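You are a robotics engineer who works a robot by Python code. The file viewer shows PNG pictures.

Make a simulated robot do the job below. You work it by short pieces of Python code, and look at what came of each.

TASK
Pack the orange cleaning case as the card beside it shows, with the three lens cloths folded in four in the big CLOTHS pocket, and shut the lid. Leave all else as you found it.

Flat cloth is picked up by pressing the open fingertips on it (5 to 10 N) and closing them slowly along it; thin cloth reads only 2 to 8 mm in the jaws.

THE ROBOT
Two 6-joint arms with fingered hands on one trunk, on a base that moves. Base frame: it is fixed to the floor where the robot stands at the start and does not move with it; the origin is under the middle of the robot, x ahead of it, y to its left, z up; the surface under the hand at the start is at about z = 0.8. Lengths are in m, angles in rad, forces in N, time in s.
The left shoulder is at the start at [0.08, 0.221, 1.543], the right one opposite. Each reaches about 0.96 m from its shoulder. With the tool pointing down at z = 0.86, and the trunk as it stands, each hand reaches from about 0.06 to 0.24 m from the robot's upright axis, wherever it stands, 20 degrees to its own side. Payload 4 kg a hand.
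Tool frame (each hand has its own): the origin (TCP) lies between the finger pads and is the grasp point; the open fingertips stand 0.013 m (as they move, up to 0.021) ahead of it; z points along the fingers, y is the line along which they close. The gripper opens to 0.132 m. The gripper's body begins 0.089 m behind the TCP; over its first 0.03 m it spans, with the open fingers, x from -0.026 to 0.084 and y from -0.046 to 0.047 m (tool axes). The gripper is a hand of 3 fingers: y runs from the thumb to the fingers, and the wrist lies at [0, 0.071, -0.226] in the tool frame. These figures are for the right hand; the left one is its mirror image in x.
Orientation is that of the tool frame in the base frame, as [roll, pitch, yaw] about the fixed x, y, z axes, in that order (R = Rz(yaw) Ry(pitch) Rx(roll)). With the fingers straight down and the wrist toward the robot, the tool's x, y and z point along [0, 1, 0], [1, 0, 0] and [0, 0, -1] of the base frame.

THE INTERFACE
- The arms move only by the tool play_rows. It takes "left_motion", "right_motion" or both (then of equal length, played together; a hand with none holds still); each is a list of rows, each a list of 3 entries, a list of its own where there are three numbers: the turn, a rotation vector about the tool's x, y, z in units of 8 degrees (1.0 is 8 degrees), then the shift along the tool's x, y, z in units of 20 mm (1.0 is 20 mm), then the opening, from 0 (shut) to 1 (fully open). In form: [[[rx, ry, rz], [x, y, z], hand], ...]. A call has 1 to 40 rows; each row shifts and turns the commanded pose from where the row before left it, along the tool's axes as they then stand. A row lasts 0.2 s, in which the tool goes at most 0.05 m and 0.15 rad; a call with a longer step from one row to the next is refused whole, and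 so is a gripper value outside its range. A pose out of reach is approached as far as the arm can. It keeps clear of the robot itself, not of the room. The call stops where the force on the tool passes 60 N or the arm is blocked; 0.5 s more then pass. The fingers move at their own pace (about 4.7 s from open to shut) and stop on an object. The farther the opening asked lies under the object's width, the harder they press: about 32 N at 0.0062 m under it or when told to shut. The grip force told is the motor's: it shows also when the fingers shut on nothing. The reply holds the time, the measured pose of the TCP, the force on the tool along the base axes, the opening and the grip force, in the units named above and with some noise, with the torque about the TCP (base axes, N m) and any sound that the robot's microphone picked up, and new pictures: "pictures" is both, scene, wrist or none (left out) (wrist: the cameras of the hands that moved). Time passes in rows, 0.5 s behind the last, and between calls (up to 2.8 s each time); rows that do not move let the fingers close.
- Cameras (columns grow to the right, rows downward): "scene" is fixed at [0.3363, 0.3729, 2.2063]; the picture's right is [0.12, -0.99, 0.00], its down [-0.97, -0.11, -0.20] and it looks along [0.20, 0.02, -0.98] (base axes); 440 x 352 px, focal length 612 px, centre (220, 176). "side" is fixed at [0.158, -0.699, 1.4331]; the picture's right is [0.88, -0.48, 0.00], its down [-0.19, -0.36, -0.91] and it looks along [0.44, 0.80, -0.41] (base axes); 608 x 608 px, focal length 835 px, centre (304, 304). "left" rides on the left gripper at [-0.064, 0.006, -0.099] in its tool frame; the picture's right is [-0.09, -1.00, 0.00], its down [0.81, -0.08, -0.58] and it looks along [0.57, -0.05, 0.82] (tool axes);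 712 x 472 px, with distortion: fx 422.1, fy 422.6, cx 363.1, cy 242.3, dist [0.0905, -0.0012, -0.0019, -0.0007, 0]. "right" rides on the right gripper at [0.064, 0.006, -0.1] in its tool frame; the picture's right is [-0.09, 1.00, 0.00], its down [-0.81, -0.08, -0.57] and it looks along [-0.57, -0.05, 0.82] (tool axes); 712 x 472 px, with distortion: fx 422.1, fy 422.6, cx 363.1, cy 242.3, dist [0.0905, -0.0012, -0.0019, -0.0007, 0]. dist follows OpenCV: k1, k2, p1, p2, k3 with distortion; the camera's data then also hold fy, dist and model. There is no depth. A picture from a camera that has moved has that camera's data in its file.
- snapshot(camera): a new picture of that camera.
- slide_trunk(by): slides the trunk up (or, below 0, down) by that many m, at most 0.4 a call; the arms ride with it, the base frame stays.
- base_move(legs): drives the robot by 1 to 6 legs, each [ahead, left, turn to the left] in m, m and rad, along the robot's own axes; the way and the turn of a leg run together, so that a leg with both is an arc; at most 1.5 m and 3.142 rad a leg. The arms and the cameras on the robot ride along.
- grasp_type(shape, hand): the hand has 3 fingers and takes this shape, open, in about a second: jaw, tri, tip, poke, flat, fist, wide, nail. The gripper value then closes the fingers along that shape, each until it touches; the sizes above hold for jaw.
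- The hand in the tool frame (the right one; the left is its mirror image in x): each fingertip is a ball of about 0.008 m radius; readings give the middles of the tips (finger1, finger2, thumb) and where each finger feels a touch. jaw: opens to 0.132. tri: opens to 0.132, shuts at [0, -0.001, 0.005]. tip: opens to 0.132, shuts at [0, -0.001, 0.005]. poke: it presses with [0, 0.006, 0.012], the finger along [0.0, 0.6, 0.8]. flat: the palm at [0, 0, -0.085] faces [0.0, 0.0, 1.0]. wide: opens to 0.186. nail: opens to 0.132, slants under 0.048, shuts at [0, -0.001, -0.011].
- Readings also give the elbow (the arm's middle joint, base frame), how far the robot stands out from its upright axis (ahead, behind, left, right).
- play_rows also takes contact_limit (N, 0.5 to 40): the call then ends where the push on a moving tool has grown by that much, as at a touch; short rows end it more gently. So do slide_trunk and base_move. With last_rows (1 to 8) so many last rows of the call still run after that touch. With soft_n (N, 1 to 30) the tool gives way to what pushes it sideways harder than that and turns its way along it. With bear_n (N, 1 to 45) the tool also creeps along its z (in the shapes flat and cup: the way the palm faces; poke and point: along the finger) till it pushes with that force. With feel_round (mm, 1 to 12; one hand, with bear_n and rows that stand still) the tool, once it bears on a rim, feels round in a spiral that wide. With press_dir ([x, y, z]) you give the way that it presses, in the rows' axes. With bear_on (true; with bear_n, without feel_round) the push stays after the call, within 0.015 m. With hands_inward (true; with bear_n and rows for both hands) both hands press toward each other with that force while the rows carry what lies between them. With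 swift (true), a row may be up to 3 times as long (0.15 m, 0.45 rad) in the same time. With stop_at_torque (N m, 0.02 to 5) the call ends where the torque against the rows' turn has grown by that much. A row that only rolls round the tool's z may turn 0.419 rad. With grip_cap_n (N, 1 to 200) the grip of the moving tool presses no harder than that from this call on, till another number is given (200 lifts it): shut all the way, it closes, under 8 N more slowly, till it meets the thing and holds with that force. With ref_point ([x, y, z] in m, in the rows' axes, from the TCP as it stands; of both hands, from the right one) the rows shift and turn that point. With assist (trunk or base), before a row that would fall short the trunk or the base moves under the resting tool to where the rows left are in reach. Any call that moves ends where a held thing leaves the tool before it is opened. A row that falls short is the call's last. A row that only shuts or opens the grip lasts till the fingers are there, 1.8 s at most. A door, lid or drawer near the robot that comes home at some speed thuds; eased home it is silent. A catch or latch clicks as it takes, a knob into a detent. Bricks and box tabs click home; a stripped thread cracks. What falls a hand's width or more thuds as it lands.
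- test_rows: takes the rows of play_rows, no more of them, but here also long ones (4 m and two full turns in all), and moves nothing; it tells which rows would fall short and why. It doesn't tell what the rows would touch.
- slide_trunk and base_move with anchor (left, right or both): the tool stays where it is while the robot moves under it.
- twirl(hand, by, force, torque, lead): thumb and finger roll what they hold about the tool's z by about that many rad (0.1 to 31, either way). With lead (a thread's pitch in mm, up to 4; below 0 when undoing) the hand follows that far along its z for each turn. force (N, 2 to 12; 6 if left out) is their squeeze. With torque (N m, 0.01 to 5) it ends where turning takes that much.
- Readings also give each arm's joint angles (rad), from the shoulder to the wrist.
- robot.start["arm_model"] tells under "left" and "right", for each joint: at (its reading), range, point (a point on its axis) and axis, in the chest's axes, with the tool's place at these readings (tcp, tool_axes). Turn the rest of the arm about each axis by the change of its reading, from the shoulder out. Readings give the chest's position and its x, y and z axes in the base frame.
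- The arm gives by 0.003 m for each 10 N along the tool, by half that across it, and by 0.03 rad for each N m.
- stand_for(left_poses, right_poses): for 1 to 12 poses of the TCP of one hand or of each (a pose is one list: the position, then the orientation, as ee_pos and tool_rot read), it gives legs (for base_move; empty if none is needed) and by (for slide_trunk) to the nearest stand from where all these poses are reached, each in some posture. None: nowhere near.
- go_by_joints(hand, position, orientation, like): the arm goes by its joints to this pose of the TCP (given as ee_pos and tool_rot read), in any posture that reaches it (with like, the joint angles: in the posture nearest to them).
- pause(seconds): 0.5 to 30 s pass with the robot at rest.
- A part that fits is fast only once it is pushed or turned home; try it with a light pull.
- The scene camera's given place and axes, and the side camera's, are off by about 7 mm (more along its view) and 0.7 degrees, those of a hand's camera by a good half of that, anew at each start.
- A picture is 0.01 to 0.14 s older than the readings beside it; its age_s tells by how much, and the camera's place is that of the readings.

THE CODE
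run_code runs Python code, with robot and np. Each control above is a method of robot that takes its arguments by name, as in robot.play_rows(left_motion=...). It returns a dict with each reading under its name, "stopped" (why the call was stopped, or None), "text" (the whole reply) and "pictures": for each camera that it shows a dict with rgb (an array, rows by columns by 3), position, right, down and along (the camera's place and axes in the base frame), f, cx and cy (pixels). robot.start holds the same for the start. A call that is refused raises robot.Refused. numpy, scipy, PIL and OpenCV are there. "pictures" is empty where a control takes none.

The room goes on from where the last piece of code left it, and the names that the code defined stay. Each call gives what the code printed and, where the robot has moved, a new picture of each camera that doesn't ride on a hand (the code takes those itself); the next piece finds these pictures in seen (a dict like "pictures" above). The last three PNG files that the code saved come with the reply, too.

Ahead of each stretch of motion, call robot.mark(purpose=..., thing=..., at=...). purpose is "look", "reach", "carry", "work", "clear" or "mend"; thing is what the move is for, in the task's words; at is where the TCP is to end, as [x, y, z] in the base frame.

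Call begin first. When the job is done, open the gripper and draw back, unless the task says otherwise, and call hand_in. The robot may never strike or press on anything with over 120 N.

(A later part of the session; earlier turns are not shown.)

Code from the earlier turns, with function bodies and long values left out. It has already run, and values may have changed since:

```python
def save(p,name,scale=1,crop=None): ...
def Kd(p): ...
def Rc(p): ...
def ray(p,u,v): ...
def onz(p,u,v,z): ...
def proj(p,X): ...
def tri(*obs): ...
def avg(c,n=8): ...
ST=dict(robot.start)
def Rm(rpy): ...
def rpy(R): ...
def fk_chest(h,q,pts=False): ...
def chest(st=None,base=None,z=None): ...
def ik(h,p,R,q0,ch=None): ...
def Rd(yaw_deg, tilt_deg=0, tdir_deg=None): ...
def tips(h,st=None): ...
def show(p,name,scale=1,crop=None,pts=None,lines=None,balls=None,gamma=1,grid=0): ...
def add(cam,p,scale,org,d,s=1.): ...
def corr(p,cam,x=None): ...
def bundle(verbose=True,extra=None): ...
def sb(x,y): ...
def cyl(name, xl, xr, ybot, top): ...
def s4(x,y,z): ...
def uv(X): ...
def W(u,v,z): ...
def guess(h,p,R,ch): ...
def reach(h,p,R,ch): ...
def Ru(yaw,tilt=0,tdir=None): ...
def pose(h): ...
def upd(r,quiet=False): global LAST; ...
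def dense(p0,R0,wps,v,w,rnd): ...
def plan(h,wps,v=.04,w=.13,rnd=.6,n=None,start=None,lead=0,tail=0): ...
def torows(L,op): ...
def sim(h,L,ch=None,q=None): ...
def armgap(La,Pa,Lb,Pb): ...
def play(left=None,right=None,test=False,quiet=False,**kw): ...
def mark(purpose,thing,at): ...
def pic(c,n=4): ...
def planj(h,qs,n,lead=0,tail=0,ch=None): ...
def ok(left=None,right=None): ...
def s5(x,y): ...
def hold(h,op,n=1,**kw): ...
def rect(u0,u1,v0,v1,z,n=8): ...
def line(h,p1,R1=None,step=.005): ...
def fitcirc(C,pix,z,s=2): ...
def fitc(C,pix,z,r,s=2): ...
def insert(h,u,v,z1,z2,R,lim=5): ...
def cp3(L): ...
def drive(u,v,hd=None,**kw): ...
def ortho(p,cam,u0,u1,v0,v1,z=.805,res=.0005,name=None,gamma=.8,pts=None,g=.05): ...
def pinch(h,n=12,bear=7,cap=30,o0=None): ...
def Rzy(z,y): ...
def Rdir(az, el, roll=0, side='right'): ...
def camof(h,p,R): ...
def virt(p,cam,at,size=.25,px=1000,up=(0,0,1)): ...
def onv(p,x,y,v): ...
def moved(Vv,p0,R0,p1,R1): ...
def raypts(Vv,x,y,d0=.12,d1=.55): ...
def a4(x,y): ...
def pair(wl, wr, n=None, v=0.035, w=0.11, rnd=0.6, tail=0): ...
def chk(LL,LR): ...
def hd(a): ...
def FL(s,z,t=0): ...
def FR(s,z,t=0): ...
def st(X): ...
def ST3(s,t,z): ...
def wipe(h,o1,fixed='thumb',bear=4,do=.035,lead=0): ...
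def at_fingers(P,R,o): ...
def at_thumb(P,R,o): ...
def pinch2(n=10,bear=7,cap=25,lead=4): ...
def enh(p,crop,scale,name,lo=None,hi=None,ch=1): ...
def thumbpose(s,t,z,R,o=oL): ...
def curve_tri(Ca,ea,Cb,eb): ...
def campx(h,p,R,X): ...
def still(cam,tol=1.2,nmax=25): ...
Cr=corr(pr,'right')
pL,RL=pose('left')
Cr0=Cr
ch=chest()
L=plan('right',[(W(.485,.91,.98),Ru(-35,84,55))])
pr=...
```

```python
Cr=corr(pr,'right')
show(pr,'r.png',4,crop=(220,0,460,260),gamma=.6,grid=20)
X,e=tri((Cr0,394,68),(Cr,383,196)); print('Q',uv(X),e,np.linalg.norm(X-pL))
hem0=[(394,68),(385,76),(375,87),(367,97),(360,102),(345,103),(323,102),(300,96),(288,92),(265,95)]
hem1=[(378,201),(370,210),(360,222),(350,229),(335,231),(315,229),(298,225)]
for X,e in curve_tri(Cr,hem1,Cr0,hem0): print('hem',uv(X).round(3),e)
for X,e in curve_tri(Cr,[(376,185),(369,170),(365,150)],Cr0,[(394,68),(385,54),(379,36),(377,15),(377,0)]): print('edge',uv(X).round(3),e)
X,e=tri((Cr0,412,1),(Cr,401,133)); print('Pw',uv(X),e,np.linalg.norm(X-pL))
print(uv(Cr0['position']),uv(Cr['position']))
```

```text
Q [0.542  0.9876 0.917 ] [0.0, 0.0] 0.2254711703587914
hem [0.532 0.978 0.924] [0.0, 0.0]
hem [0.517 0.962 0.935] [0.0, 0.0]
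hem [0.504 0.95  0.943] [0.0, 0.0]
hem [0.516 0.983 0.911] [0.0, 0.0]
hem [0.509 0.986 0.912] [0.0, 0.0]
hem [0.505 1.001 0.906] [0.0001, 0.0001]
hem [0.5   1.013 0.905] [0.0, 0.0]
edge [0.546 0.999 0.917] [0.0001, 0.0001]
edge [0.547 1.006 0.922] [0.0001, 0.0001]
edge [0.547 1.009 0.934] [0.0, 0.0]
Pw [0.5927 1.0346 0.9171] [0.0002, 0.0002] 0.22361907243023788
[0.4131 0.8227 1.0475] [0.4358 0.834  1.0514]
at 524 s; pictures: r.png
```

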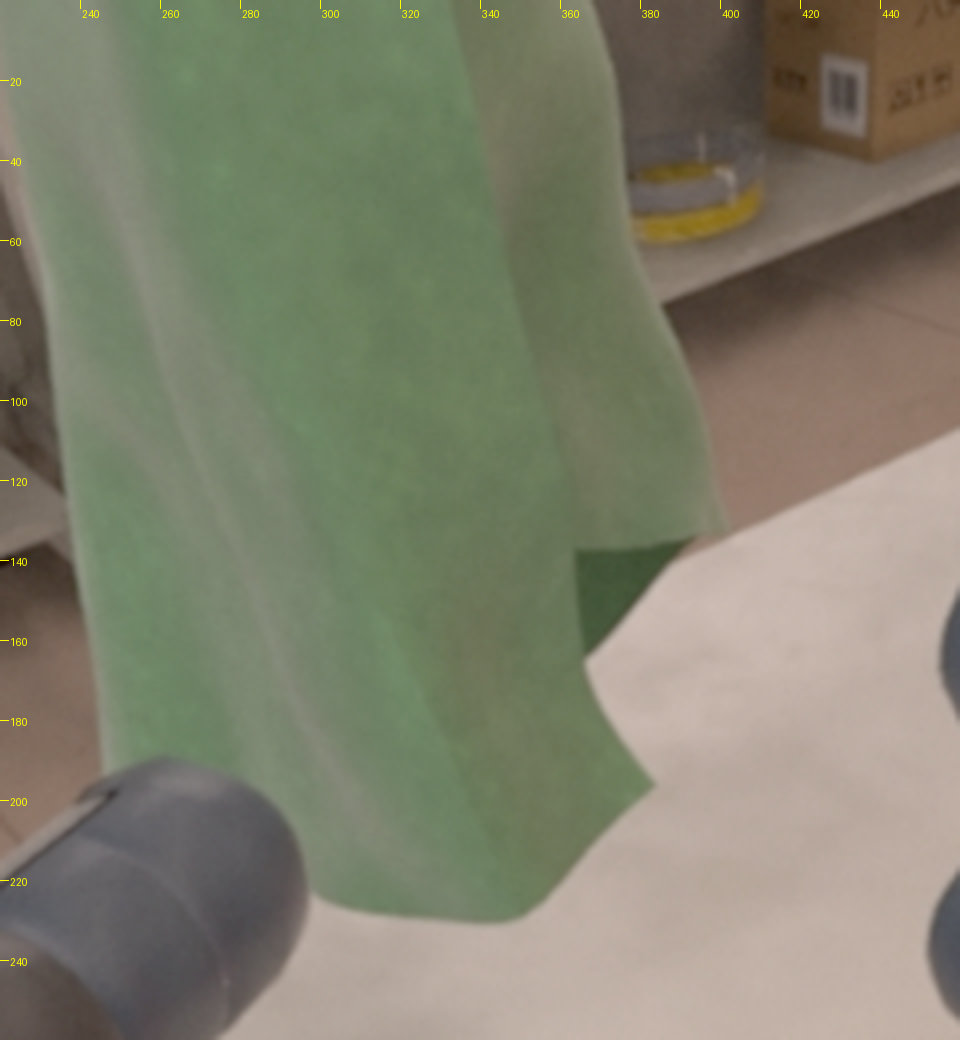

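```python
for P in [(.56,1.04,.93),(.45,1.03,.95),(.42,.95,.98)]:
    print(P)
    for tilt in (60,72,82):
        print('  tilt',tilt,[(h,round(float(reach('right',W(*P),Ru(h-90,tilt,h),ch)[1]),2)) for h in (-20,-10,0,10,20,30)])
for yw,td in ((140,-60),(148,-55),(155,-50),(160,-45)):
    wl=[(W(.57,1.01,1.14),Ru(yw,43,td))]; wr=[(W(.44,.95,.97),Ru(-62,78,28))]
    LL,LR=pair(wl,wr); chk(LL,LR)
```

```text
(0.56, 1.04, 0.93)
  tilt 60 [(-20, 0.17), (-10, 0.59), (0, 0.98), (10, 0.95), (20, 0.96), (30, 0.99)]
  tilt 72 [(-20, -0.07), (-10, 0.01), (0, 1.04), (10, 1.05), (20, 1.05), (30, 1.08)]
  tilt 82 [(-20, -1.0), (-10, -1.0), (0, -1.0), (10, -1.0), (20, -1.0), (30, 1.11)]
(0.45, 1.03, 0.95)
  tilt 60 [(-20, 0.04), (-10, 0.29), (0, 0.7), (10, 0.67), (20, 0.66), (30, 0.67)]
  tilt 72 [(-20, -0.1), (-10, -0.06), (0, 0.21), (10, 0.77), (20, 0.76), (30, 0.77)]
  tilt 82 [(-20, 0.09), (-10, 0.1), (0, -1.0), (10, -1.0), (20, -1.0), (30, 0.84)]
(0.42, 0.95, 0.98)
  tilt 60 [(-20, 0.14), (-10, 0.43), (0, 0.45), (10, 0.43), (20, 0.43), (30, 0.46)]
  tilt 72 [(-20, -0.09), (-10, 0.04), (0, 0.5), (10, 0.54), (20, 0.54), (30, 0.56)]
  tilt 82 [(-20, -0.01), (-10, 0.03), (0, -1.0), (10, -1.0), (20, 0.63), (30, 0.67)]
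left rows 7 maxerr 0.0000 minmargin 0.33 at 3 min elbow 2.12 q [ 0.02  0.1   0.    2.12  0.96 -1.12  2.65]
right rows 7 maxerr 0.0000 minmargin 0.24 at 0 min elbow 1.57 q [-0.29 -0.44  0.    1.88  1.47 -0.89  0.1 ]
armgap 0.211 tcp dist 0.211..0.222
left rows 7 maxerr 0.0000 minmargin 0.21 at 7 min elbow 2.14 q [-0.02  0.06  0.    2.17  0.81 -1.03  2.79]
right rows 7 maxerr 0.0000 minmargin 0.24 at 0 min elbow 1.57 q [-0.29 -0.44  0.    1.88  1.47 -0.89  0.1 ]
armgap 0.211 tcp dist 0.211..0.222
left rows 8 maxerr 0.0000 minmargin 0.07 at 8 min elbow 2.14 q [-0.07  0.03  0.    2.21  0.66 -0.97  2.93]
right rows 8 maxerr 0.0000 minmargin 0.24 at 0 min elbow 1.57 q [-0.29 -0.44  0.    1.88  1.47 -0.89  0.1 ]
armgap 0.211 tcp dist 0.211..0.222
left rows 9 maxerr 0.0000 minmargin -0.04 at 9 min elbow 2.14 q [-0.11  0.    0.    2.23  0.51 -0.91  3.04]
right rows 9 maxerr 0.0000 minmargin 0.24 at 0 min elbow 1.57 q [-0.29 -0.44  0.    1.88  1.47 -0.89  0.1 ]
armgap 0.211 tcp dist 0.211..0.222
at 524 s; pictures: none, as the robot has not moved
```

```python
wl=[(W(.575,1.02,1.14),Ru(148,43,-55))]; wr=[(W(.44,.96,.965),Ru(-62,76,28))]
LL,LR=pair(wl,wr,w=.07,v=.025); chk(LL,LR)
if ok(LL,LR):
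    mark('reach','green cloth',LR[-1][0]); play(LL,LR)
```

```text
left rows 10 maxerr 0.0000 minmargin 0.23 at 10 min elbow 2.14 q [ 0.    0.07  0.    2.15  0.84 -1.05  2.77]
right rows 10 maxerr 0.0000 minmargin 0.24 at 0 min elbow 1.57 q [-0.34 -0.43  0.    1.89  1.43 -0.85  0.17]
armgap 0.213 tcp dist 0.213..0.229
t 529.6 stopped: None
  left xyz [0.3153 1.1275 1.1398] uv [0.5751 1.0197 1.1398] yaw 155.1 z [ 0.513 -0.455 -0.728] F [-1.4, -0.1, 0.2] w 0.0 g 22.4
  right xyz [0.1981 1.0366 0.9654] uv [0.4396 0.9594 0.9654] yaw -62.0 z [ 0.722  0.648 -0.241] F [-0.7, -2.0, -0.4] w 0.0414 g 0.0
  | left joints allow a turn about the tool's z of: [1.571, -0.175]
  | right joints allow a turn about the tool's z of: [1.047, -4.712]
at 530 s; pictures: scene, side
```

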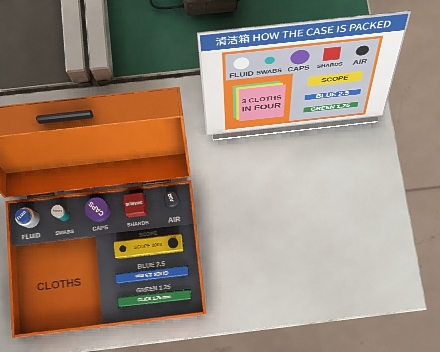

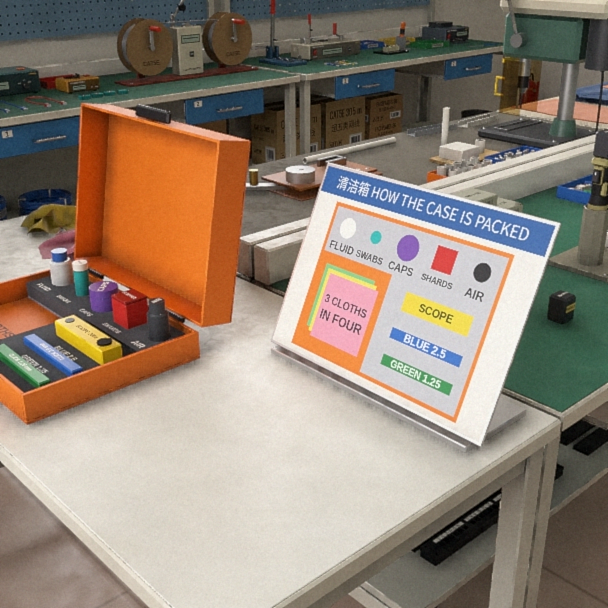

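```python
still('right',nmax=25)
pl=pic('left',3); pr=pic('right',3); show(pl,'l.png',1.5,gamma=.8,grid=50); show(pr,'r.png',1.5,gamma=.7,grid=50)
```

```text
right still after 24 45.4
at 534 s; pictures: l.png, r.png
```

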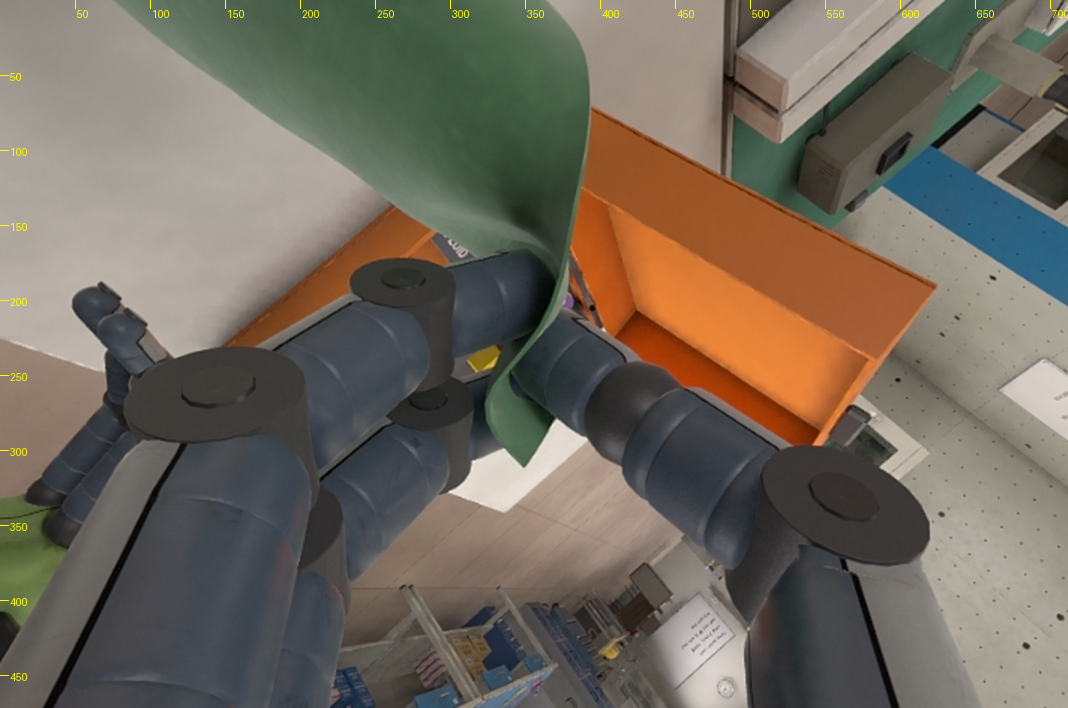

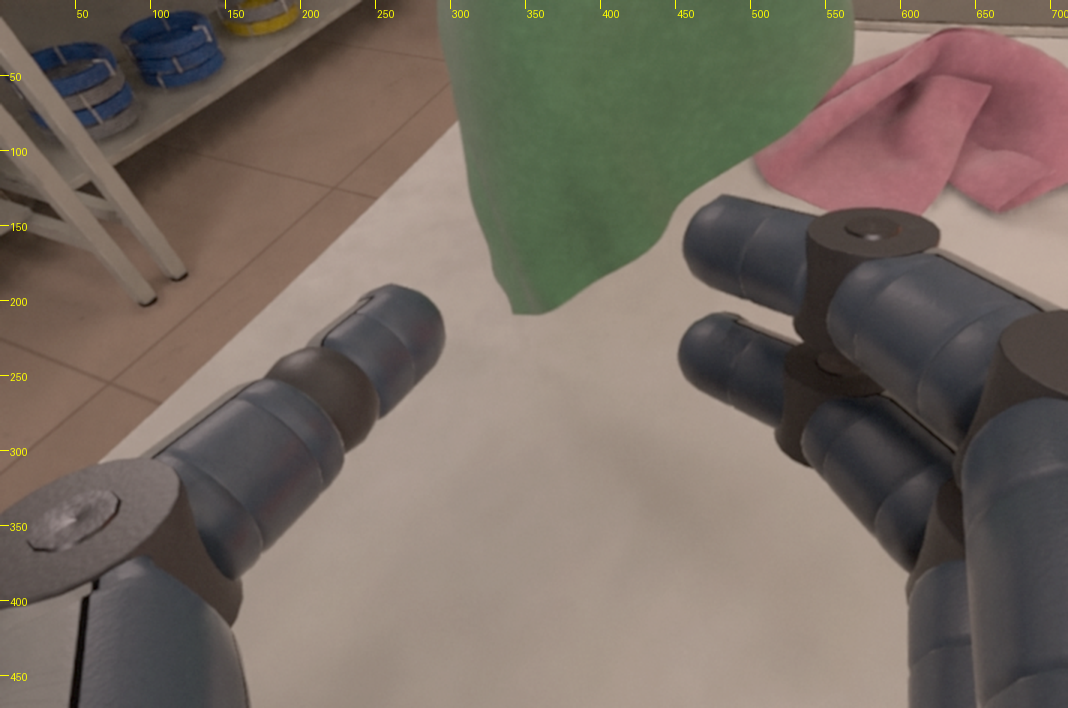

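```python
still('right',nmax=25)
pl=pic('left',4); pr=pic('right',6); Cl=corr(pl,'left'); Cr=corr(pr,'right'); pL,RL=pose('left')
for px in [(342,208),(360,209),(292,0),(440,160),(568,35)]:
    o,w=ray(Cr,*px); print(px)
    for d in (.16,.19,.22,.25,.28,.31,.34):
        x=o+w*d; print('   ',uv(x).round(3),round(np.linalg.norm(x-pL),3),proj(Cl,x)[0].round())
a=pr['rgb'].astype(float); b=np.clip((a-30)*2.4,0,255).astype(np.uint8)
show(dict(rgb=b),'r.png',3.2,crop=(270,0,600,230),grid=20)
a=pl['rgb'].astype(float); b=np.clip((a-20)*2.4,0,255).astype(np.uint8)
show(dict(rgb=b),'l.png',3,crop=(50,0,410,230),grid=20)
```

```text
right still after 2 5.6
(342, 208)
    [0.463 0.986 0.937] 0.234 [-30. 127.]
    [0.48  0.999 0.916] 0.244 [-44.  65.]
    [0.497 1.012 0.896] 0.256 [-61.  -2.]
    [0.515 1.025 0.875] 0.272 [-80. -73.]
    [0.532 1.037 0.854] 0.29 [-101. -150.]
    [0.549 1.05  0.833] 0.31 [-124. -233.]
    [0.567 1.063 0.812] 0.331 [-151. -323.]
(360, 209)
    [0.466 0.98  0.936] 0.234 [-12. 130.]
    [0.484 0.992 0.915] 0.244 [-22.  70.]
    [0.501 1.003 0.894] 0.257 [-34.   7.]
    [0.519 1.015 0.873] 0.273 [-47. -59.]
    [0.537 1.027 0.852] 0.291 [ -62. -129.]
    [0.555 1.038 0.831] 0.31 [ -79. -204.]
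    [0.573 1.05  0.81 ] 0.332 [ -97. -283.]
(292, 0)
    [0.491 1.01  0.996] 0.167 [  3. 137.]
    [0.513 1.027 0.986] 0.166 [-7. 58.]
    [0.536 1.044 0.976] 0.17 [-21. -34.]
    [0.558 1.061 0.966] 0.18 [ -40. -148.]
    [0.581 1.078 0.956] 0.193 [ -66. -291.]
    [0.603 1.096 0.946] 0.21 [-103. -480.]
    [0.625 1.113 0.936] 0.23 [-155. -740.]
(440, 160)
    [0.489 0.957 0.948] 0.219 [ 73. 140.]
    [0.511 0.965 0.929] 0.227 [79. 89.]
    [0.533 0.972 0.91 ] 0.238 [85. 36.]
    [0.555 0.979 0.891] 0.253 [ 90. -16.]
    [0.577 0.987 0.872] 0.269 [ 95. -70.]
    [0.599 0.994 0.854] 0.288 [ 100. -125.]
    [0.621 1.002 0.835] 0.309 [ 103. -182.]
(568, 35)
    [0.516 0.928 0.982] 0.192 [172. 172.]
    [0.543 0.93  0.969] 0.195 [194. 130.]
    [0.57  0.932 0.957] 0.203 [216.  89.]
    [0.597 0.934 0.944] 0.215 [237.  48.]
    [0.624 0.936 0.932] 0.23 [258.   7.]
    [0.651 0.938 0.919] 0.247 [277. -33.]
    [0.679 0.94  0.906] 0.267 [297. -73.]
at 538 s; pictures: r.png, l.png
```

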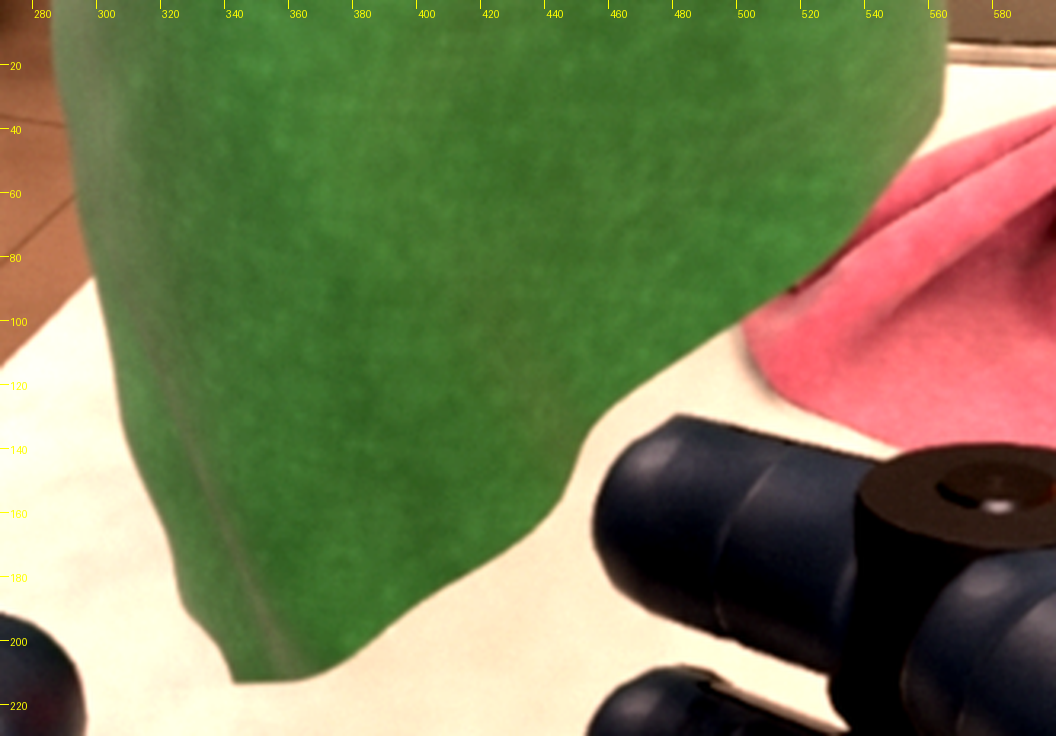

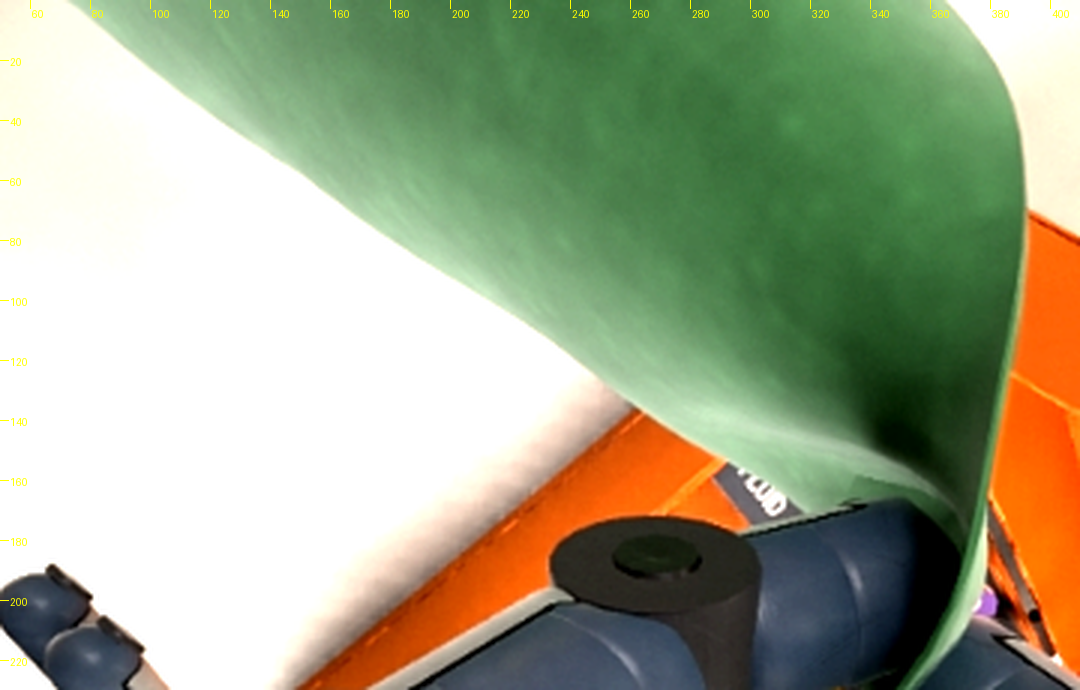

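```python
c,A=chest(); print(c, uv(c))
for dz in (0,.06,.12):
    chz=(c+[0,0,dz],A); print('trunk',dz)
    for (u,z,t) in [(.64,.815,0),(.60,.815,0),(.57,.88,10),(.52,.92,20),(.45,.89,25),(.40,.83,20),(.40,.83,30)]:
        print('  ',(u,z,t),[(y,round(float(reach('left',W(u,1.06,z),Ru(y,t,y),chz)[1]),2),round(float(reach('right',W(u,.85,z),Ru(y,t,y),chz)[1]),2)) for y in (-15,0,15)])
```

```text
[-0.2228  0.9188  1.4536] [0.0028 0.9454 1.4536]
trunk 0
   (0.64, 0.815, 0) [(-15, -1.0, -1.0), (0, -1.0, -1.0), (15, -1.0, -1.0)]
   (0.6, 0.815, 0) [(-15, -1.0, -1.0), (0, -1.0, -1.0), (15, -1.0, -1.0)]
   (0.57, 0.88, 10) [(-15, -0.15, -0.09), (0, -0.14, -0.14), (15, -0.1, -0.15)]
   (0.52, 0.92, 20) [(-15, -0.21, -0.15), (0, -0.2, -0.19), (15, -0.16, -0.21)]
   (0.45, 0.89, 25) [(-15, -0.07, -0.02), (0, -0.06, -0.05), (15, -0.03, -0.07)]
   (0.4, 0.83, 20) [(-15, 0.01, 0.08), (0, 0.03, 0.04), (15, 0.07, 0.01)]
   (0.4, 0.83, 30) [(-15, 0.21, 0.25), (0, 0.22, 0.22), (15, 0.25, 0.21)]
trunk 0.06
   (0.64, 0.815, 0) [(-15, -1.0, -1.0), (0, -1.0, -1.0), (15, -1.0, -1.0)]
   (0.6, 0.815, 0) [(-15, -1.0, -1.0), (0, -1.0, -1.0), (15, -1.0, -1.0)]
   (0.57, 0.88, 10) [(-15, 0.04, 0.1), (0, 0.05, 0.06), (15, 0.08, 0.04)]
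   (0.52, 0.92, 20) [(-15, -0.04, 0.02), (0, -0.03, -0.02), (15, 0.01, -0.04)]
   (0.45, 0.89, 25) [(-15, 0.1, 0.16), (0, 0.11, 0.12), (15, 0.15, 0.1)]
   (0.4, 0.83, 20) [(-15, 0.19, 0.26), (0, 0.2, 0.21), (15, 0.24, 0.19)]
   (0.4, 0.83, 30) [(-15, 0.38, 0.42), (0, 0.39, 0.4), (15, 0.42, 0.38)]
trunk 0.12
   (0.64, 0.815, 0) [(-15, -1.0, -1.0), (0, -1.0, -1.0), (15, -1.0, -1.0)]
   (0.6, 0.815, 0) [(-15, -1.0, -1.0), (0, -1.0, -1.0), (15, -1.0, -1.0)]
   (0.57, 0.88, 10) [(-15, 0.3, 0.34), (0, 0.3, 0.31), (15, 0.33, 0.3)]
   (0.52, 0.92, 20) [(-15, 0.14, 0.2), (0, 0.15, 0.16), (15, 0.19, 0.14)]
   (0.45, 0.89, 25) [(-15, 0.28, 0.33), (0, 0.29, 0.3), (15, 0.32, 0.28)]
   (0.4, 0.83, 20) [(-15, 0.37, 0.44), (0, 0.39, 0.39), (15, 0.42, 0.37)]
   (0.4, 0.83, 30) [(-15, 0.56, 0.6), (0, 0.57, 0.57), (15, 0.6, 0.56)]
at 538 s; pictures: none, as the robot has not moved
```

```python
print([ (k,v) for k,v in ST.items() if 'stand' in k or 'out' in k])
ch=chest()
for P in [(.60,.82,1.13),(.57,.86,1.13),(.54,.96,1.02),(.48,1.07,.92),(.455,1.11,.86)]:
    print(P)
    for yw in (75,90,105):
        print('  yaw',yw,[((t,d),round(float(reach('left',W(*P),Ru(yw,t,d),ch)[1]),2)) for t in (40,55) for d in (-70,-85,-100)])
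```

```text
[('stands out', [0.6, 0.29, 0.29, 0.33]), ("left joints allow a turn about the tool's z of", [1.571, -0.175]), ("right joints allow a turn about the tool's z of", [1.047, -4.712])]
(0.6, 0.82, 1.13)
  yaw 75 [((40, -70), 0.54), ((40, -85), 0.47), ((40, -100), 0.4), ((55, -70), 0.64), ((55, -85), 0.54), ((55, -100), 0.44)]
  yaw 90 [((40, -70), 0.7), ((40, -85), 0.63), ((40, -100), 0.55), ((55, -70), 0.82), ((55, -85), 0.71), ((55, -100), 0.61)]
  yaw 105 [((40, -70), 0.8), ((40, -85), 0.72), ((40, -100), 0.62), ((55, -70), 0.88), ((55, -85), 0.88), ((55, -100), 0.76)]
(0.57, 0.86, 1.13)
  yaw 75 [((40, -70), 0.47), ((40, -85), 0.41), ((40, -100), 0.34), ((55, -70), 0.58), ((55, -85), 0.48), ((55, -100), 0.39)]
  yaw 90 [((40, -70), 0.63), ((40, -85), 0.56), ((40, -100), 0.48), ((55, -70), 0.75), ((55, -85), 0.65), ((55, -100), 0.55)]
  yaw 105 [((40, -70), 0.7), ((40, -85), 0.69), ((40, -100), 0.58), ((55, -70), 0.75), ((55, -85), 0.81), ((55, -100), 0.7)]
(0.54, 0.96, 1.02)
  yaw 75 [((40, -70), 0.35), ((40, -85), 0.27), ((40, -100), 0.2), ((55, -70), 0.38), ((55, -85), 0.27), ((55, -100), 0.18)]
  yaw 90 [((40, -70), 0.52), ((40, -85), 0.43), ((40, -100), 0.35), ((55, -70), 0.54), ((55, -85), 0.43), ((55, -100), 0.34)]
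  yaw 105 [((40, -70), 0.7), ((40, -85), 0.6), ((40, -100), 0.5), ((55, -70), 0.72), ((55, -85), 0.6), ((55, -100), 0.5)]
(0.48, 1.07, 0.92)
  yaw 75 [((40, -70), 0.14), ((40, -85), 0.06), ((40, -100), -0.0), ((55, -70), 0.09), ((55, -85), -0.01), ((55, -100), -0.07)]
  yaw 90 [((40, -70), 0.29), ((40, -85), 0.21), ((40, -100), 0.15), ((55, -70), 0.22), ((55, -85), 0.14), ((55, -100), 0.08)]
  yaw 105 [((40, -70), 0.46), ((40, -85), 0.37), ((40, -100), 0.3), ((55, -70), 0.38), ((55, -85), 0.3), ((55, -100), 0.23)]
(0.455, 1.11, 0.86)
  yaw 75 [((40, -70), 0.08), ((40, -85), 0.0), ((40, -100), -0.05), ((55, -70), -0.01), ((55, -85), -0.09), ((55, -100), -0.14)]
  yaw 90 [((40, -70), 0.21), ((40, -85), 0.14), ((40, -100), 0.09), ((55, -70), 0.1), ((55, -85), 0.03), ((55, -100), -0.01)]
  yaw 105 [((40, -70), 0.36), ((40, -85), 0.29), ((40, -100), 0.24), ((55, -70), 0.24), ((55, -85), 0.17), ((55, -100), 0.14)]
at 538 s; pictures: none, as the robot has not moved
```

```python
wl=[(W(.60,.96,1.145),Ru(120,43,-80)),(W(.61,.86,1.145),Ru(84,43,-112))]; wr=[(W(.41,.85,.985),Ru(-64,72,28)),(W(.42,.76,1.0),Ru(-66,68,28))]
LL,LR=pair(wl,wr,w=.09,v=.03); chk(LL,LR)
if ok(LL,LR):
    mark('carry','green cloth',LL[-1][0]); play(LL,LR)
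    still('right',nmax=40)
    pl=pic('left',2); pr=pic('right',2); show(pr,'r.png',1.5,gamma=.7,grid=50)
```

```text
left rows 15 maxerr 0.0000 minmargin 0.24 at 0 min elbow 1.22 q [-0.19  0.68  0.    1.22  1.45 -1.64  2.09]
right rows 15 maxerr 0.0000 minmargin 0.20 at 15 min elbow 1.88 q [ 0.59 -0.42  0.    2.05  1.33 -1.81  0.31]
armgap 0.229 tcp dist 0.229..0.270
right hand would fall short: row 7, 8, 9, 10, 11, 12, 13, 14 (row 7: the arm would meet the robot's body; short by 0.003 m and 0.0 rad; the last pose is in reach with the trunk moved by 0.05 m; with assist the robot looks for a place from which the rows are in reach)
left fingertips at the last pose, as now bent (base frame): [[0.398, 0.983, 1.136], [0.375, 0.978, 1.143], [0.388, 0.977, 1.146]]
right fingertips at the last pose, as now bent (base frame): [[0.253, 0.821, 1.007], [0.246, 0.818, 0.985], [0.21, 0.865, 1.0]]
at 541 s; pictures: scene, side
```

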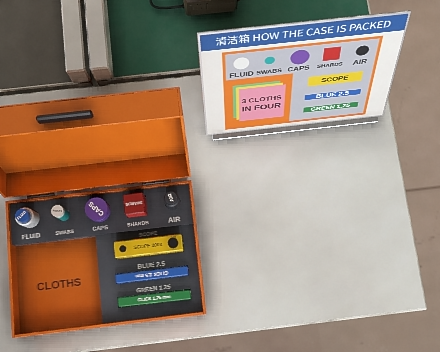

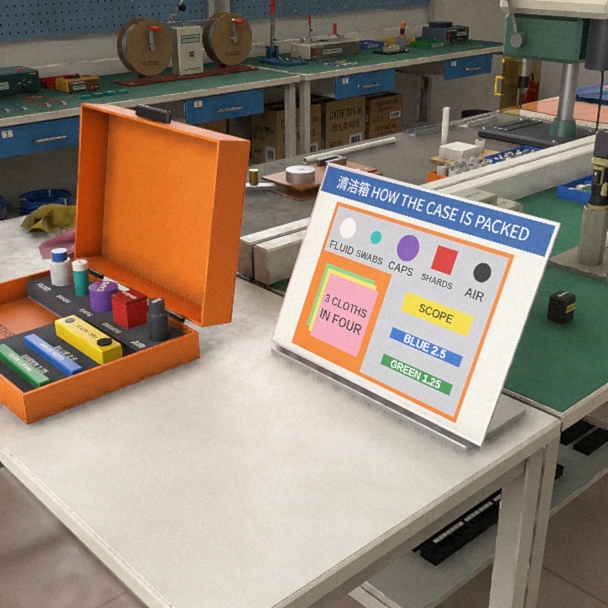

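```python
done=False
for wr in ([(W(.44,.86,.985),Ru(-64,66,28)),(W(.46,.77,1.0),Ru(-70,60,24))],[(W(.45,.86,.985),Ru(-70,60,25)),(W(.47,.76,1.0),Ru(-80,52,15))],[(W(.45,.86,.975),Ru(-70,55,25)),(W(.47,.76,.98),Ru(-85,42,10))]):
    LL,LR=pair(wl,wr,w=.09,v=.03); chk(LL,LR)
    if ok(LL,LR):
        mark('carry','green cloth',LL[-1][0]); play(LL,LR); done=True; break
if done:
    still('right',nmax=40)
    pl=pic('left',2); pr=pic('right',2); show(pr,'r.png',1.5,gamma=.7,grid=50); show(pl,'l.png',1.5,gamma=.7,grid=50)
```

```text
left rows 15 maxerr 0.0000 minmargin 0.24 at 0 min elbow 1.22 q [-0.19  0.68  0.    1.22  1.45 -1.64  2.09]
right rows 15 maxerr 0.0000 minmargin 0.37 at 15 min elbow 1.88 q [ 0.41 -0.35  0.    2.09  1.22 -1.64  0.56]
armgap 0.227 tcp dist 0.227..0.246
right hand would fall short: row 11, 12, 13, 14 (row 11: the arm would meet the robot's body; short by 0.011 m and 0.017 rad; another posture of the arm reaches the last pose; with assist the robot looks for a place from which the rows are in reach)
left fingertips at the last pose, as now bent (base frame): [[0.398, 0.983, 1.136], [0.375, 0.978, 1.143], [0.388, 0.977, 1.146]]
right fingertips at the last pose, as now bent (base frame): [[0.289, 0.839, 1.006], [0.279, 0.835, 0.985], [0.249, 0.886, 0.999]]
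left rows 15 maxerr 0.0000 minmargin 0.24 at 0 min elbow 1.22 q [-0.19  0.68  0.    1.22  1.45 -1.64  2.09]
right rows 15 maxerr 0.0000 minmargin 0.40 at 15 min elbow 1.88 q [ 0.33 -0.35  0.    2.17  1.09 -1.5   0.82]
armgap 0.225 tcp dist 0.225..0.240
t 545.7 stopped: None
  left xyz [0.3872 0.9806 1.1449] uv [0.6099 0.8599 1.1449] yaw 89.9 z [-0.099 -0.674 -0.732] F [0.4, 0.1, -1.1] w 0.0 g 21.8
  right xyz [0.275  0.8503 1.0003] uv [0.4699 0.7602 1.0003] yaw -78.2 z [ 0.694  0.376 -0.614] F [-0.5, -0.1, -1.5] w 0.0414 g 0.1
  | left joints allow a turn about the tool's z of: [0.524, -0.873]
  | right joints allow a turn about the tool's z of: [0.175, -5.061]
right still after 39 36.9
at 550 s; pictures: scene, side, r.png, l.png
```

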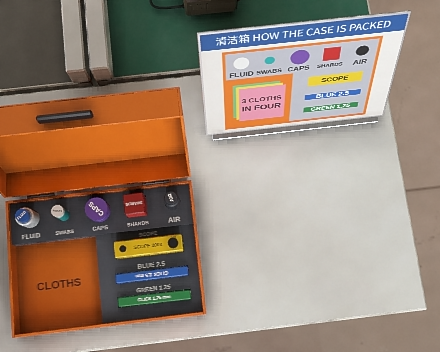

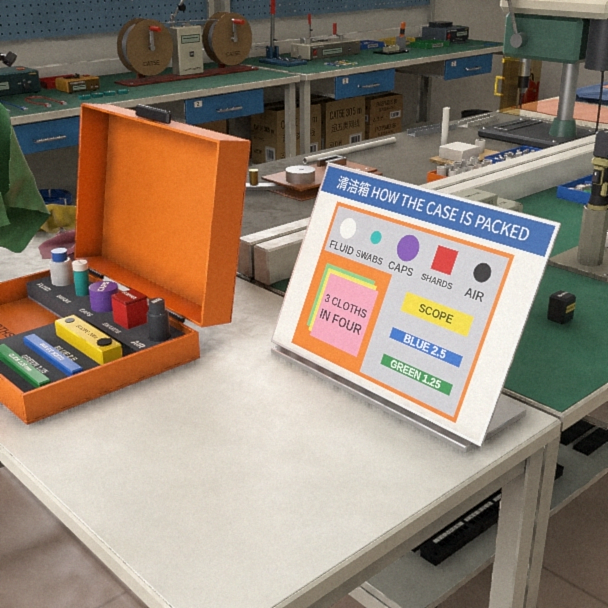

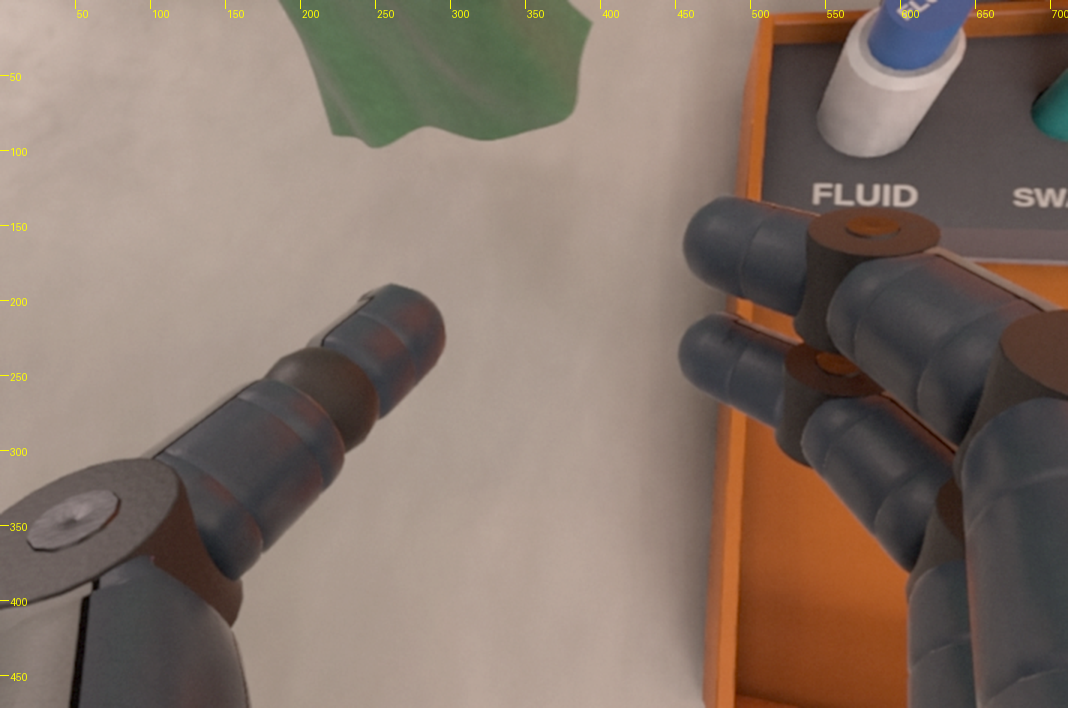

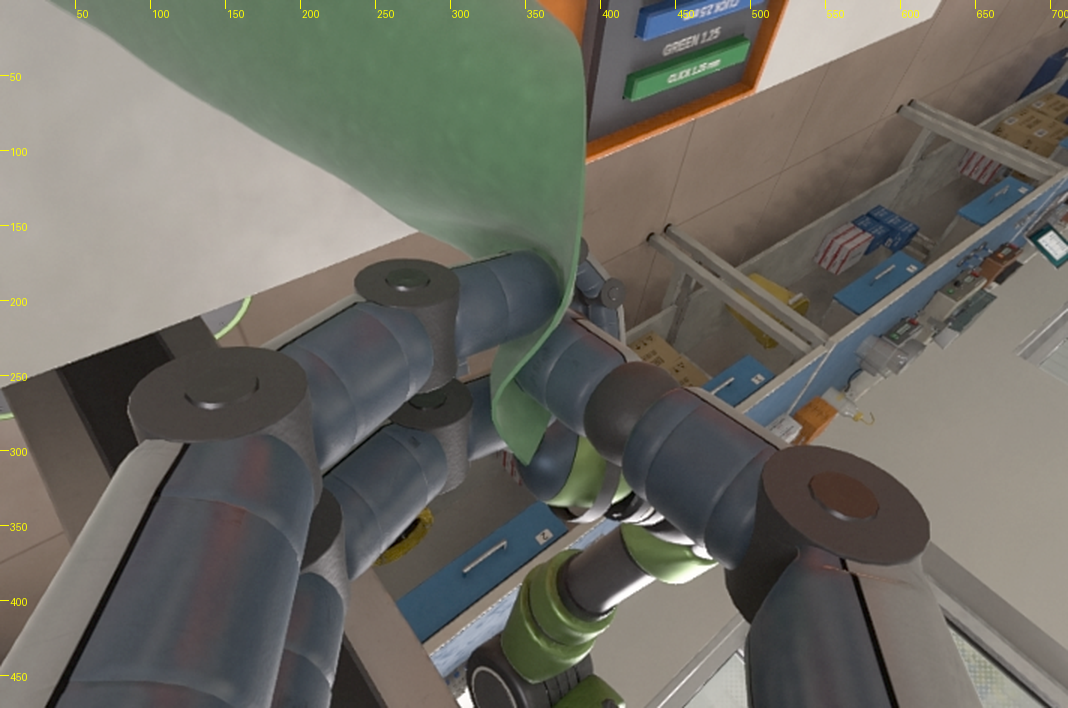

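```python
still('right',nmax=30)
ps=pic('side',6); pr=pic('right',3); Cs=corr(ps,'side'); Cr=corr(pr,'right'); pL,RL=pose('left')
show(ps,'s.png',5,crop=(0,80,120,290),gamma=.6,grid=20); show(pr,'r.png',3,crop=(150,0,450,150),gamma=.7,grid=20)
```

```text
right still after 0 3.5
at 553 s; pictures: s.png, r.png
```

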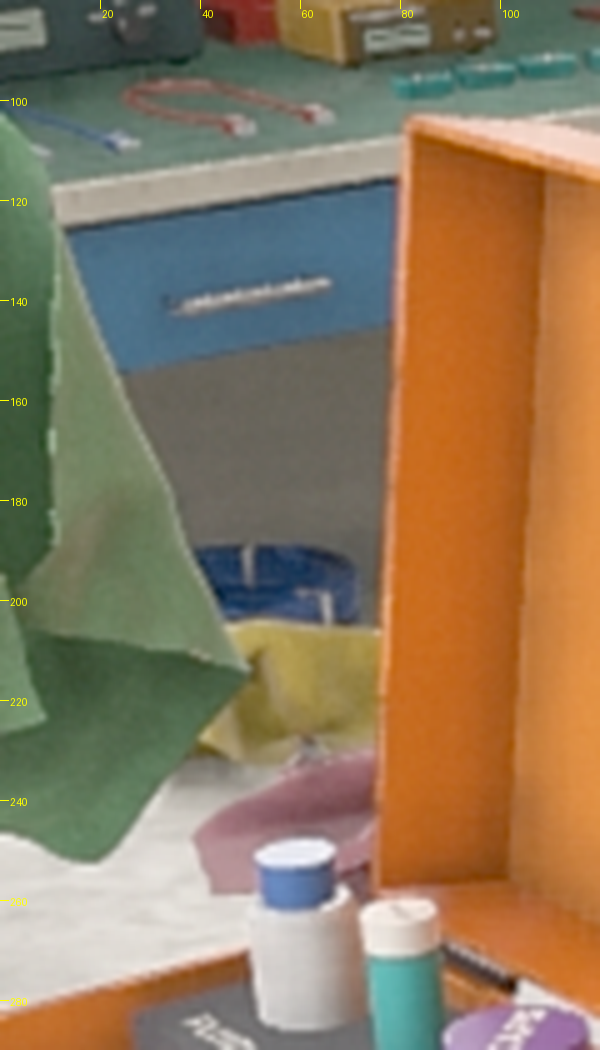

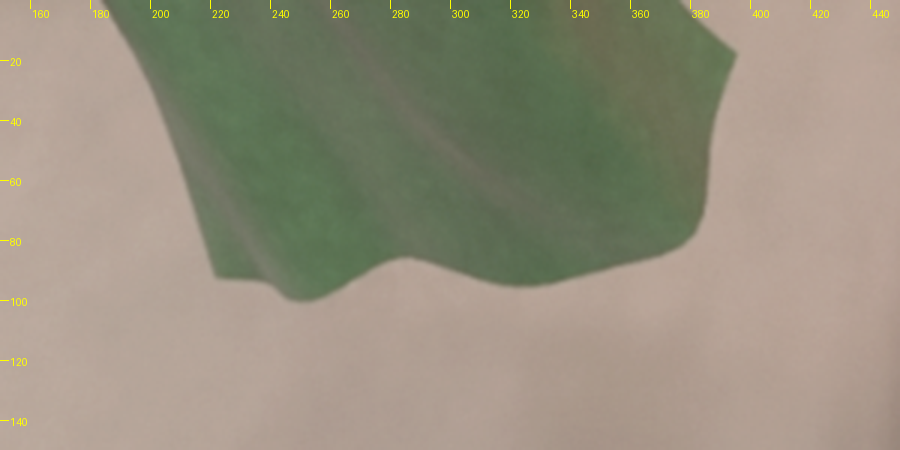

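```python
X,e=tri((Cr,396,18),(Cs,9.3,224)); print('Q',uv(X),e,np.linalg.norm(X-pL))
X,e=tri((Cr,222,92),(Cs,19,252)); print('X',uv(X),e,np.linalg.norm(X-pL))
print('TCP in side',proj(Cs,pL))
for px in [(10.5,190),(49,214),(3,207),(10.5,150),(10,122)]:
    o,w=ray(Cs,*px); print(px)
    for v in (.74,.77,.80,.83,.86,.89,.92):
        d=(v-uv(o)[1])/uv(w)[1]; x=o+w*d; print('   ',uv(x).round(3),round(np.linalg.norm(x-pL),3),proj(Cr,x)[0].round())
pl=pic('left',3); Cl=corr(pl,'left')
for X,e in curve_tri(Cl,[(388,100),(387,45),(378,20),(358,0)],Cs,[(0,102),(6,110),(10,122),(10.5,150),(10.5,190)]): print('edge',uv(X).round(3),e,round(np.linalg.norm(X-pL),3))
a=np.clip((ps['rgb'].astype(float)-40)*2.2,0,255).astype(np.uint8); show(dict(rgb=a),'s.png',10,crop=(0,160,60,260),grid=10)
```

```text
Q [0.5917 0.7733 0.9377] [0.0005, 0.0005] 0.22534005221092515
X [0.6536 0.9395 0.8101] [0.0181, 0.0181] 0.3469143453446326
TCP in side [[-18.3269 105.9874]]
(10.5, 190)
    [0.591 0.74  1.011] 0.18 [ 494. -192.]
    [0.603 0.77  1.003] 0.168 [ 398. -177.]
    [0.615 0.8   0.994] 0.162 [ 321. -168.]
    [0.628 0.83  0.985] 0.163 [ 259. -162.]
    [0.64  0.86  0.977] 0.171 [ 207. -158.]
    [0.653 0.89  0.968] 0.185 [ 162. -155.]
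    [0.665 0.92  0.959] 0.203 [ 123. -153.]
(49, 214)
    [0.658 0.74  0.951] 0.233 [ 486. -135.]
    [0.672 0.77  0.941] 0.231 [ 423. -130.]
    [0.686 0.8   0.931] 0.235 [ 370. -126.]
    [0.699 0.83  0.921] 0.243 [ 325. -123.]
    [0.713 0.86  0.911] 0.256 [ 286. -121.]
    [0.727 0.89  0.901] 0.272 [ 251. -120.]
    [0.741 0.92  0.891] 0.292 [ 220. -119.]
(3, 207)
    [0.572 0.74  0.983] 0.205 [475. -40.]
    [0.584 0.77  0.974] 0.195 [396. -41.]
    [0.596 0.8   0.965] 0.191 [331. -43.]
    [0.608 0.83  0.955] 0.192 [277. -46.]
    [0.62  0.86  0.946] 0.199 [231. -48.]
    [0.632 0.89  0.937] 0.212 [191. -51.]
    [0.644 0.92  0.927] 0.228 [156. -54.]
(10.5, 150)
    [0.602 0.74  1.083] 0.135 [  634. -1226.]
    [0.615 0.77  1.076] 0.113 [ 378. -950.]
    [0.627 0.8   1.069] 0.098 [ 223. -794.]
    [0.64  0.83  1.062] 0.093 [ 117. -694.]
    [0.652 0.86  1.054] 0.1 [  38. -626.]
    [0.665 0.89  1.047] 0.116 [ -24. -576.]
    [0.678 0.92  1.04 ] 0.139 [ -74. -537.]
(10, 122)
    [0.609 0.74  1.133] 0.121 [  984. -4774.]
    [0.621 0.77  1.126] 0.093 [  227. -5663.]
    [0.634 0.8   1.12 ] 0.069 [ -214. -3515.]
    [0.647 0.83  1.114] 0.057 [ -367. -2482.]
    [0.66  0.86  1.108] 0.062 [ -436. -1927.]
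    [0.672 0.89  1.102] 0.082 [ -476. -1590.]
    [0.685 0.92  1.095] 0.108 [ -503. -1367.]
edge [0.648 0.851 1.14 ] [0.0001, 0.0001] 0.039
edge [0.648 0.834 1.121] [0.0001, 0.0001] 0.051
edge [0.631 0.801 1.081] [0.001, 0.001] 0.089
edge [0.653 0.839 1.112] [0.0024, 0.0024] 0.059
at 553 s; pictures: s.png
```

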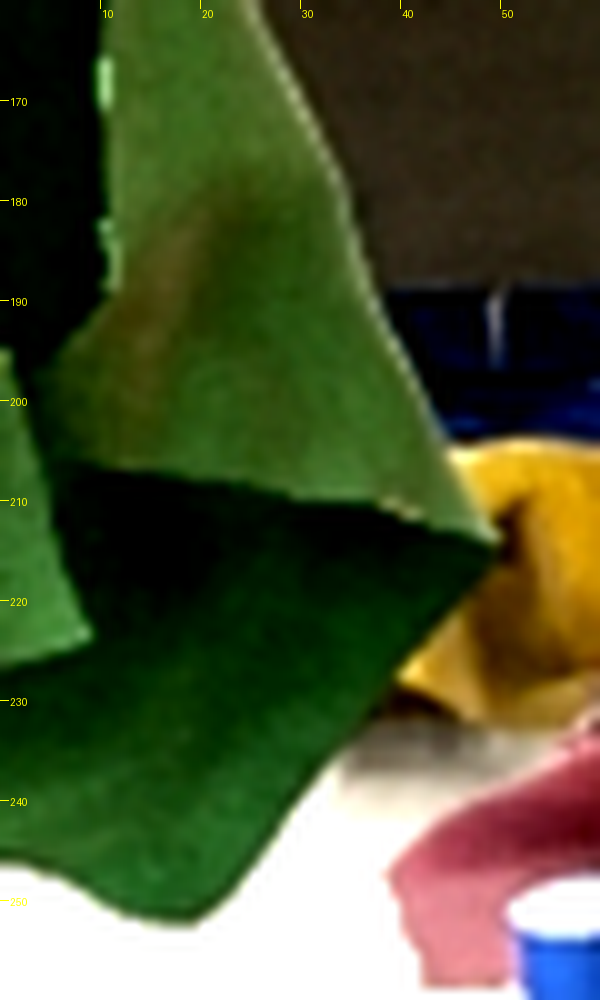

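```python
RL0=Ru(84,43,-112)
for PL,PR,h in [((.55,1.07,1.145),(.51,.915,1.02),62),((.55,1.10,1.145),(.515,.945,1.02),65),((.52,1.10,1.145),(.485,.945,1.02),65)]:
    wl=[(W(.58,.98,1.145),RL0),(W(*PL),RL0)]; wr=[(W(.48,.84,1.01),Ru(-55,66,38)),(W(*PR),Ru(h-90,78,h))]
    LL,LR=pair(wl,wr,w=.1,v=.03); chk(LL,LR); print(ok(LL,LR))
```

```text
left rows 13 maxerr 0.0000 minmargin 0.02 at 13 min elbow 1.23 q [ 0.18  0.51  0.    1.52  1.62 -1.98  2.2 ]
right rows 13 maxerr 0.0000 minmargin 0.11 at 13 min elbow 1.62 q [ 0.1   0.02  0.    1.62  1.43 -1.89  0.16]
armgap 0.203 tcp dist 0.203..0.225
True
left rows 13 maxerr 0.0000 minmargin -0.02 at 13 min elbow 1.23 q [ 0.24  0.53  0.    1.49  1.64 -2.03  2.19]
right rows 13 maxerr 0.0000 minmargin 0.14 at 13 min elbow 1.57 q [ 0.03  0.06  0.    1.57  1.42 -1.87  0.16]
armgap 0.202 tcp dist 0.202..0.225
left hand would fall short: row 12 (row 12: joint 5 at its end (1 is at the shoulder); short by 0.008 m and 0.0 rad; the last pose is in reach with the trunk moved by -0.1 m; with assist the robot looks for a place from which the rows are in reach)
left fingertips at the last pose, as now bent (base frame): [[0.283, 1.202, 1.136], [0.26, 1.198, 1.143], [0.273, 1.196, 1.146]]
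right fingertips at the last pose, as now bent (base frame): [[0.305, 1.042, 1.031], [0.304, 1.038, 1.007], [0.245, 1.051, 1.019]]
False
left rows 13 maxerr 0.0000 minmargin -0.03 at 13 min elbow 1.23 q [ 0.25  0.45  0.    1.61  1.67 -2.04  2.25]
right rows 13 maxerr 0.0000 minmargin 0.13 at 13 min elbow 1.66 q [ 0.03 -0.02  0.    1.66  1.43 -1.87  0.17]
armgap 0.202 tcp dist 0.202..0.225
left hand would fall short: row 12 (row 12: joint 5 at its end (1 is at the shoulder); short by 0.01 m and 0.017 rad; the last pose is in reach with the trunk moved by -0.1 m; with assist the robot looks for a place from which the rows are in reach)
left fingertips at the last pose, as now bent (base frame): [[0.254, 1.195, 1.136], [0.231, 1.191, 1.143], [0.244, 1.189, 1.146]]
right fingertips at the last pose, as now bent (base frame): [[0.276, 1.035, 1.031], [0.275, 1.031, 1.007], [0.216, 1.044, 1.019]]
False
at 553 s; pictures: scene, side
```

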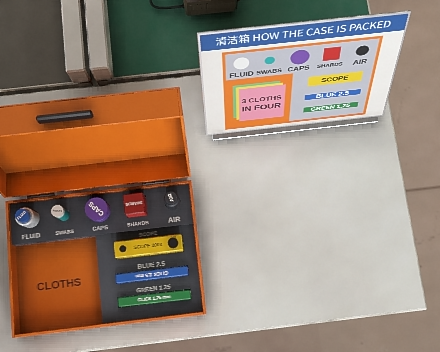

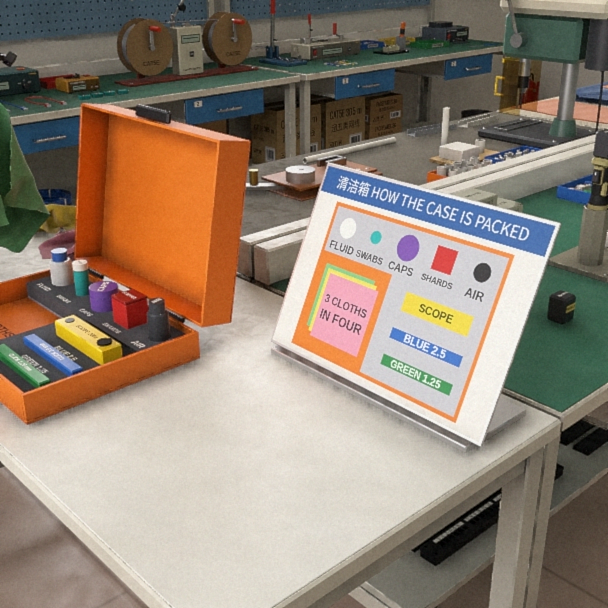

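```python
RL0=Ru(86,43,-109)
wl=[(W(.585,.96,1.145),RL0),(W(.56,1.045,1.145),RL0)]; wr=[(W(.48,.82,1.03),Ru(-58,66,35)),(W(.505,.895,1.055),Ru(-32,82,58))]
LL,LR=pair(wl,wr,w=.09,v=.025); chk(LL,LR)
if ok(LL,LR):
    mark('reach','green cloth',LR[-1][0]); play(LL,LR)
    still('right',nmax=60)
    pl=pic('left',2); pr=pic('right',3); show(pr,'r.png',1.5,gamma=.7,grid=50); show(pl,'l.png',1.5,gamma=.7,grid=50)
```

```text
left rows 13 maxerr 0.0000 minmargin 0.10 at 13 min elbow 1.23 q [ 0.14  0.5   0.    1.53  1.59 -1.91  2.19]
right rows 13 maxerr 0.0000 minmargin 0.13 at 13 min elbow 1.74 q [ 0.16 -0.03  0.    1.74  1.5  -1.88  0.2 ]
armgap 0.183 tcp dist 0.183..0.225
t 555.9 stopped: None
  left xyz [0.2948 1.1493 1.1442] uv [0.5604 1.0458 1.1442] yaw 90.8 z [-0.06  -0.681 -0.73 ] F [0.2, -1.1, -0.9] w 0.0 g 22.7
  right xyz [0.277  0.9895 1.0551] uv [0.505  0.8949 1.0551] yaw -32.1 z [ 0.311  0.941 -0.135] F [-0.3, -1.7, -0.3] w 0.0414 g 0.0
  | left joints allow a turn about the tool's z of: [0.175, -0.873]
  | right joints allow a turn about the tool's z of: [2.793, -2.967]
right still after 45 8.9
at 560 s; pictures: scene, side, r.png, l.png
```

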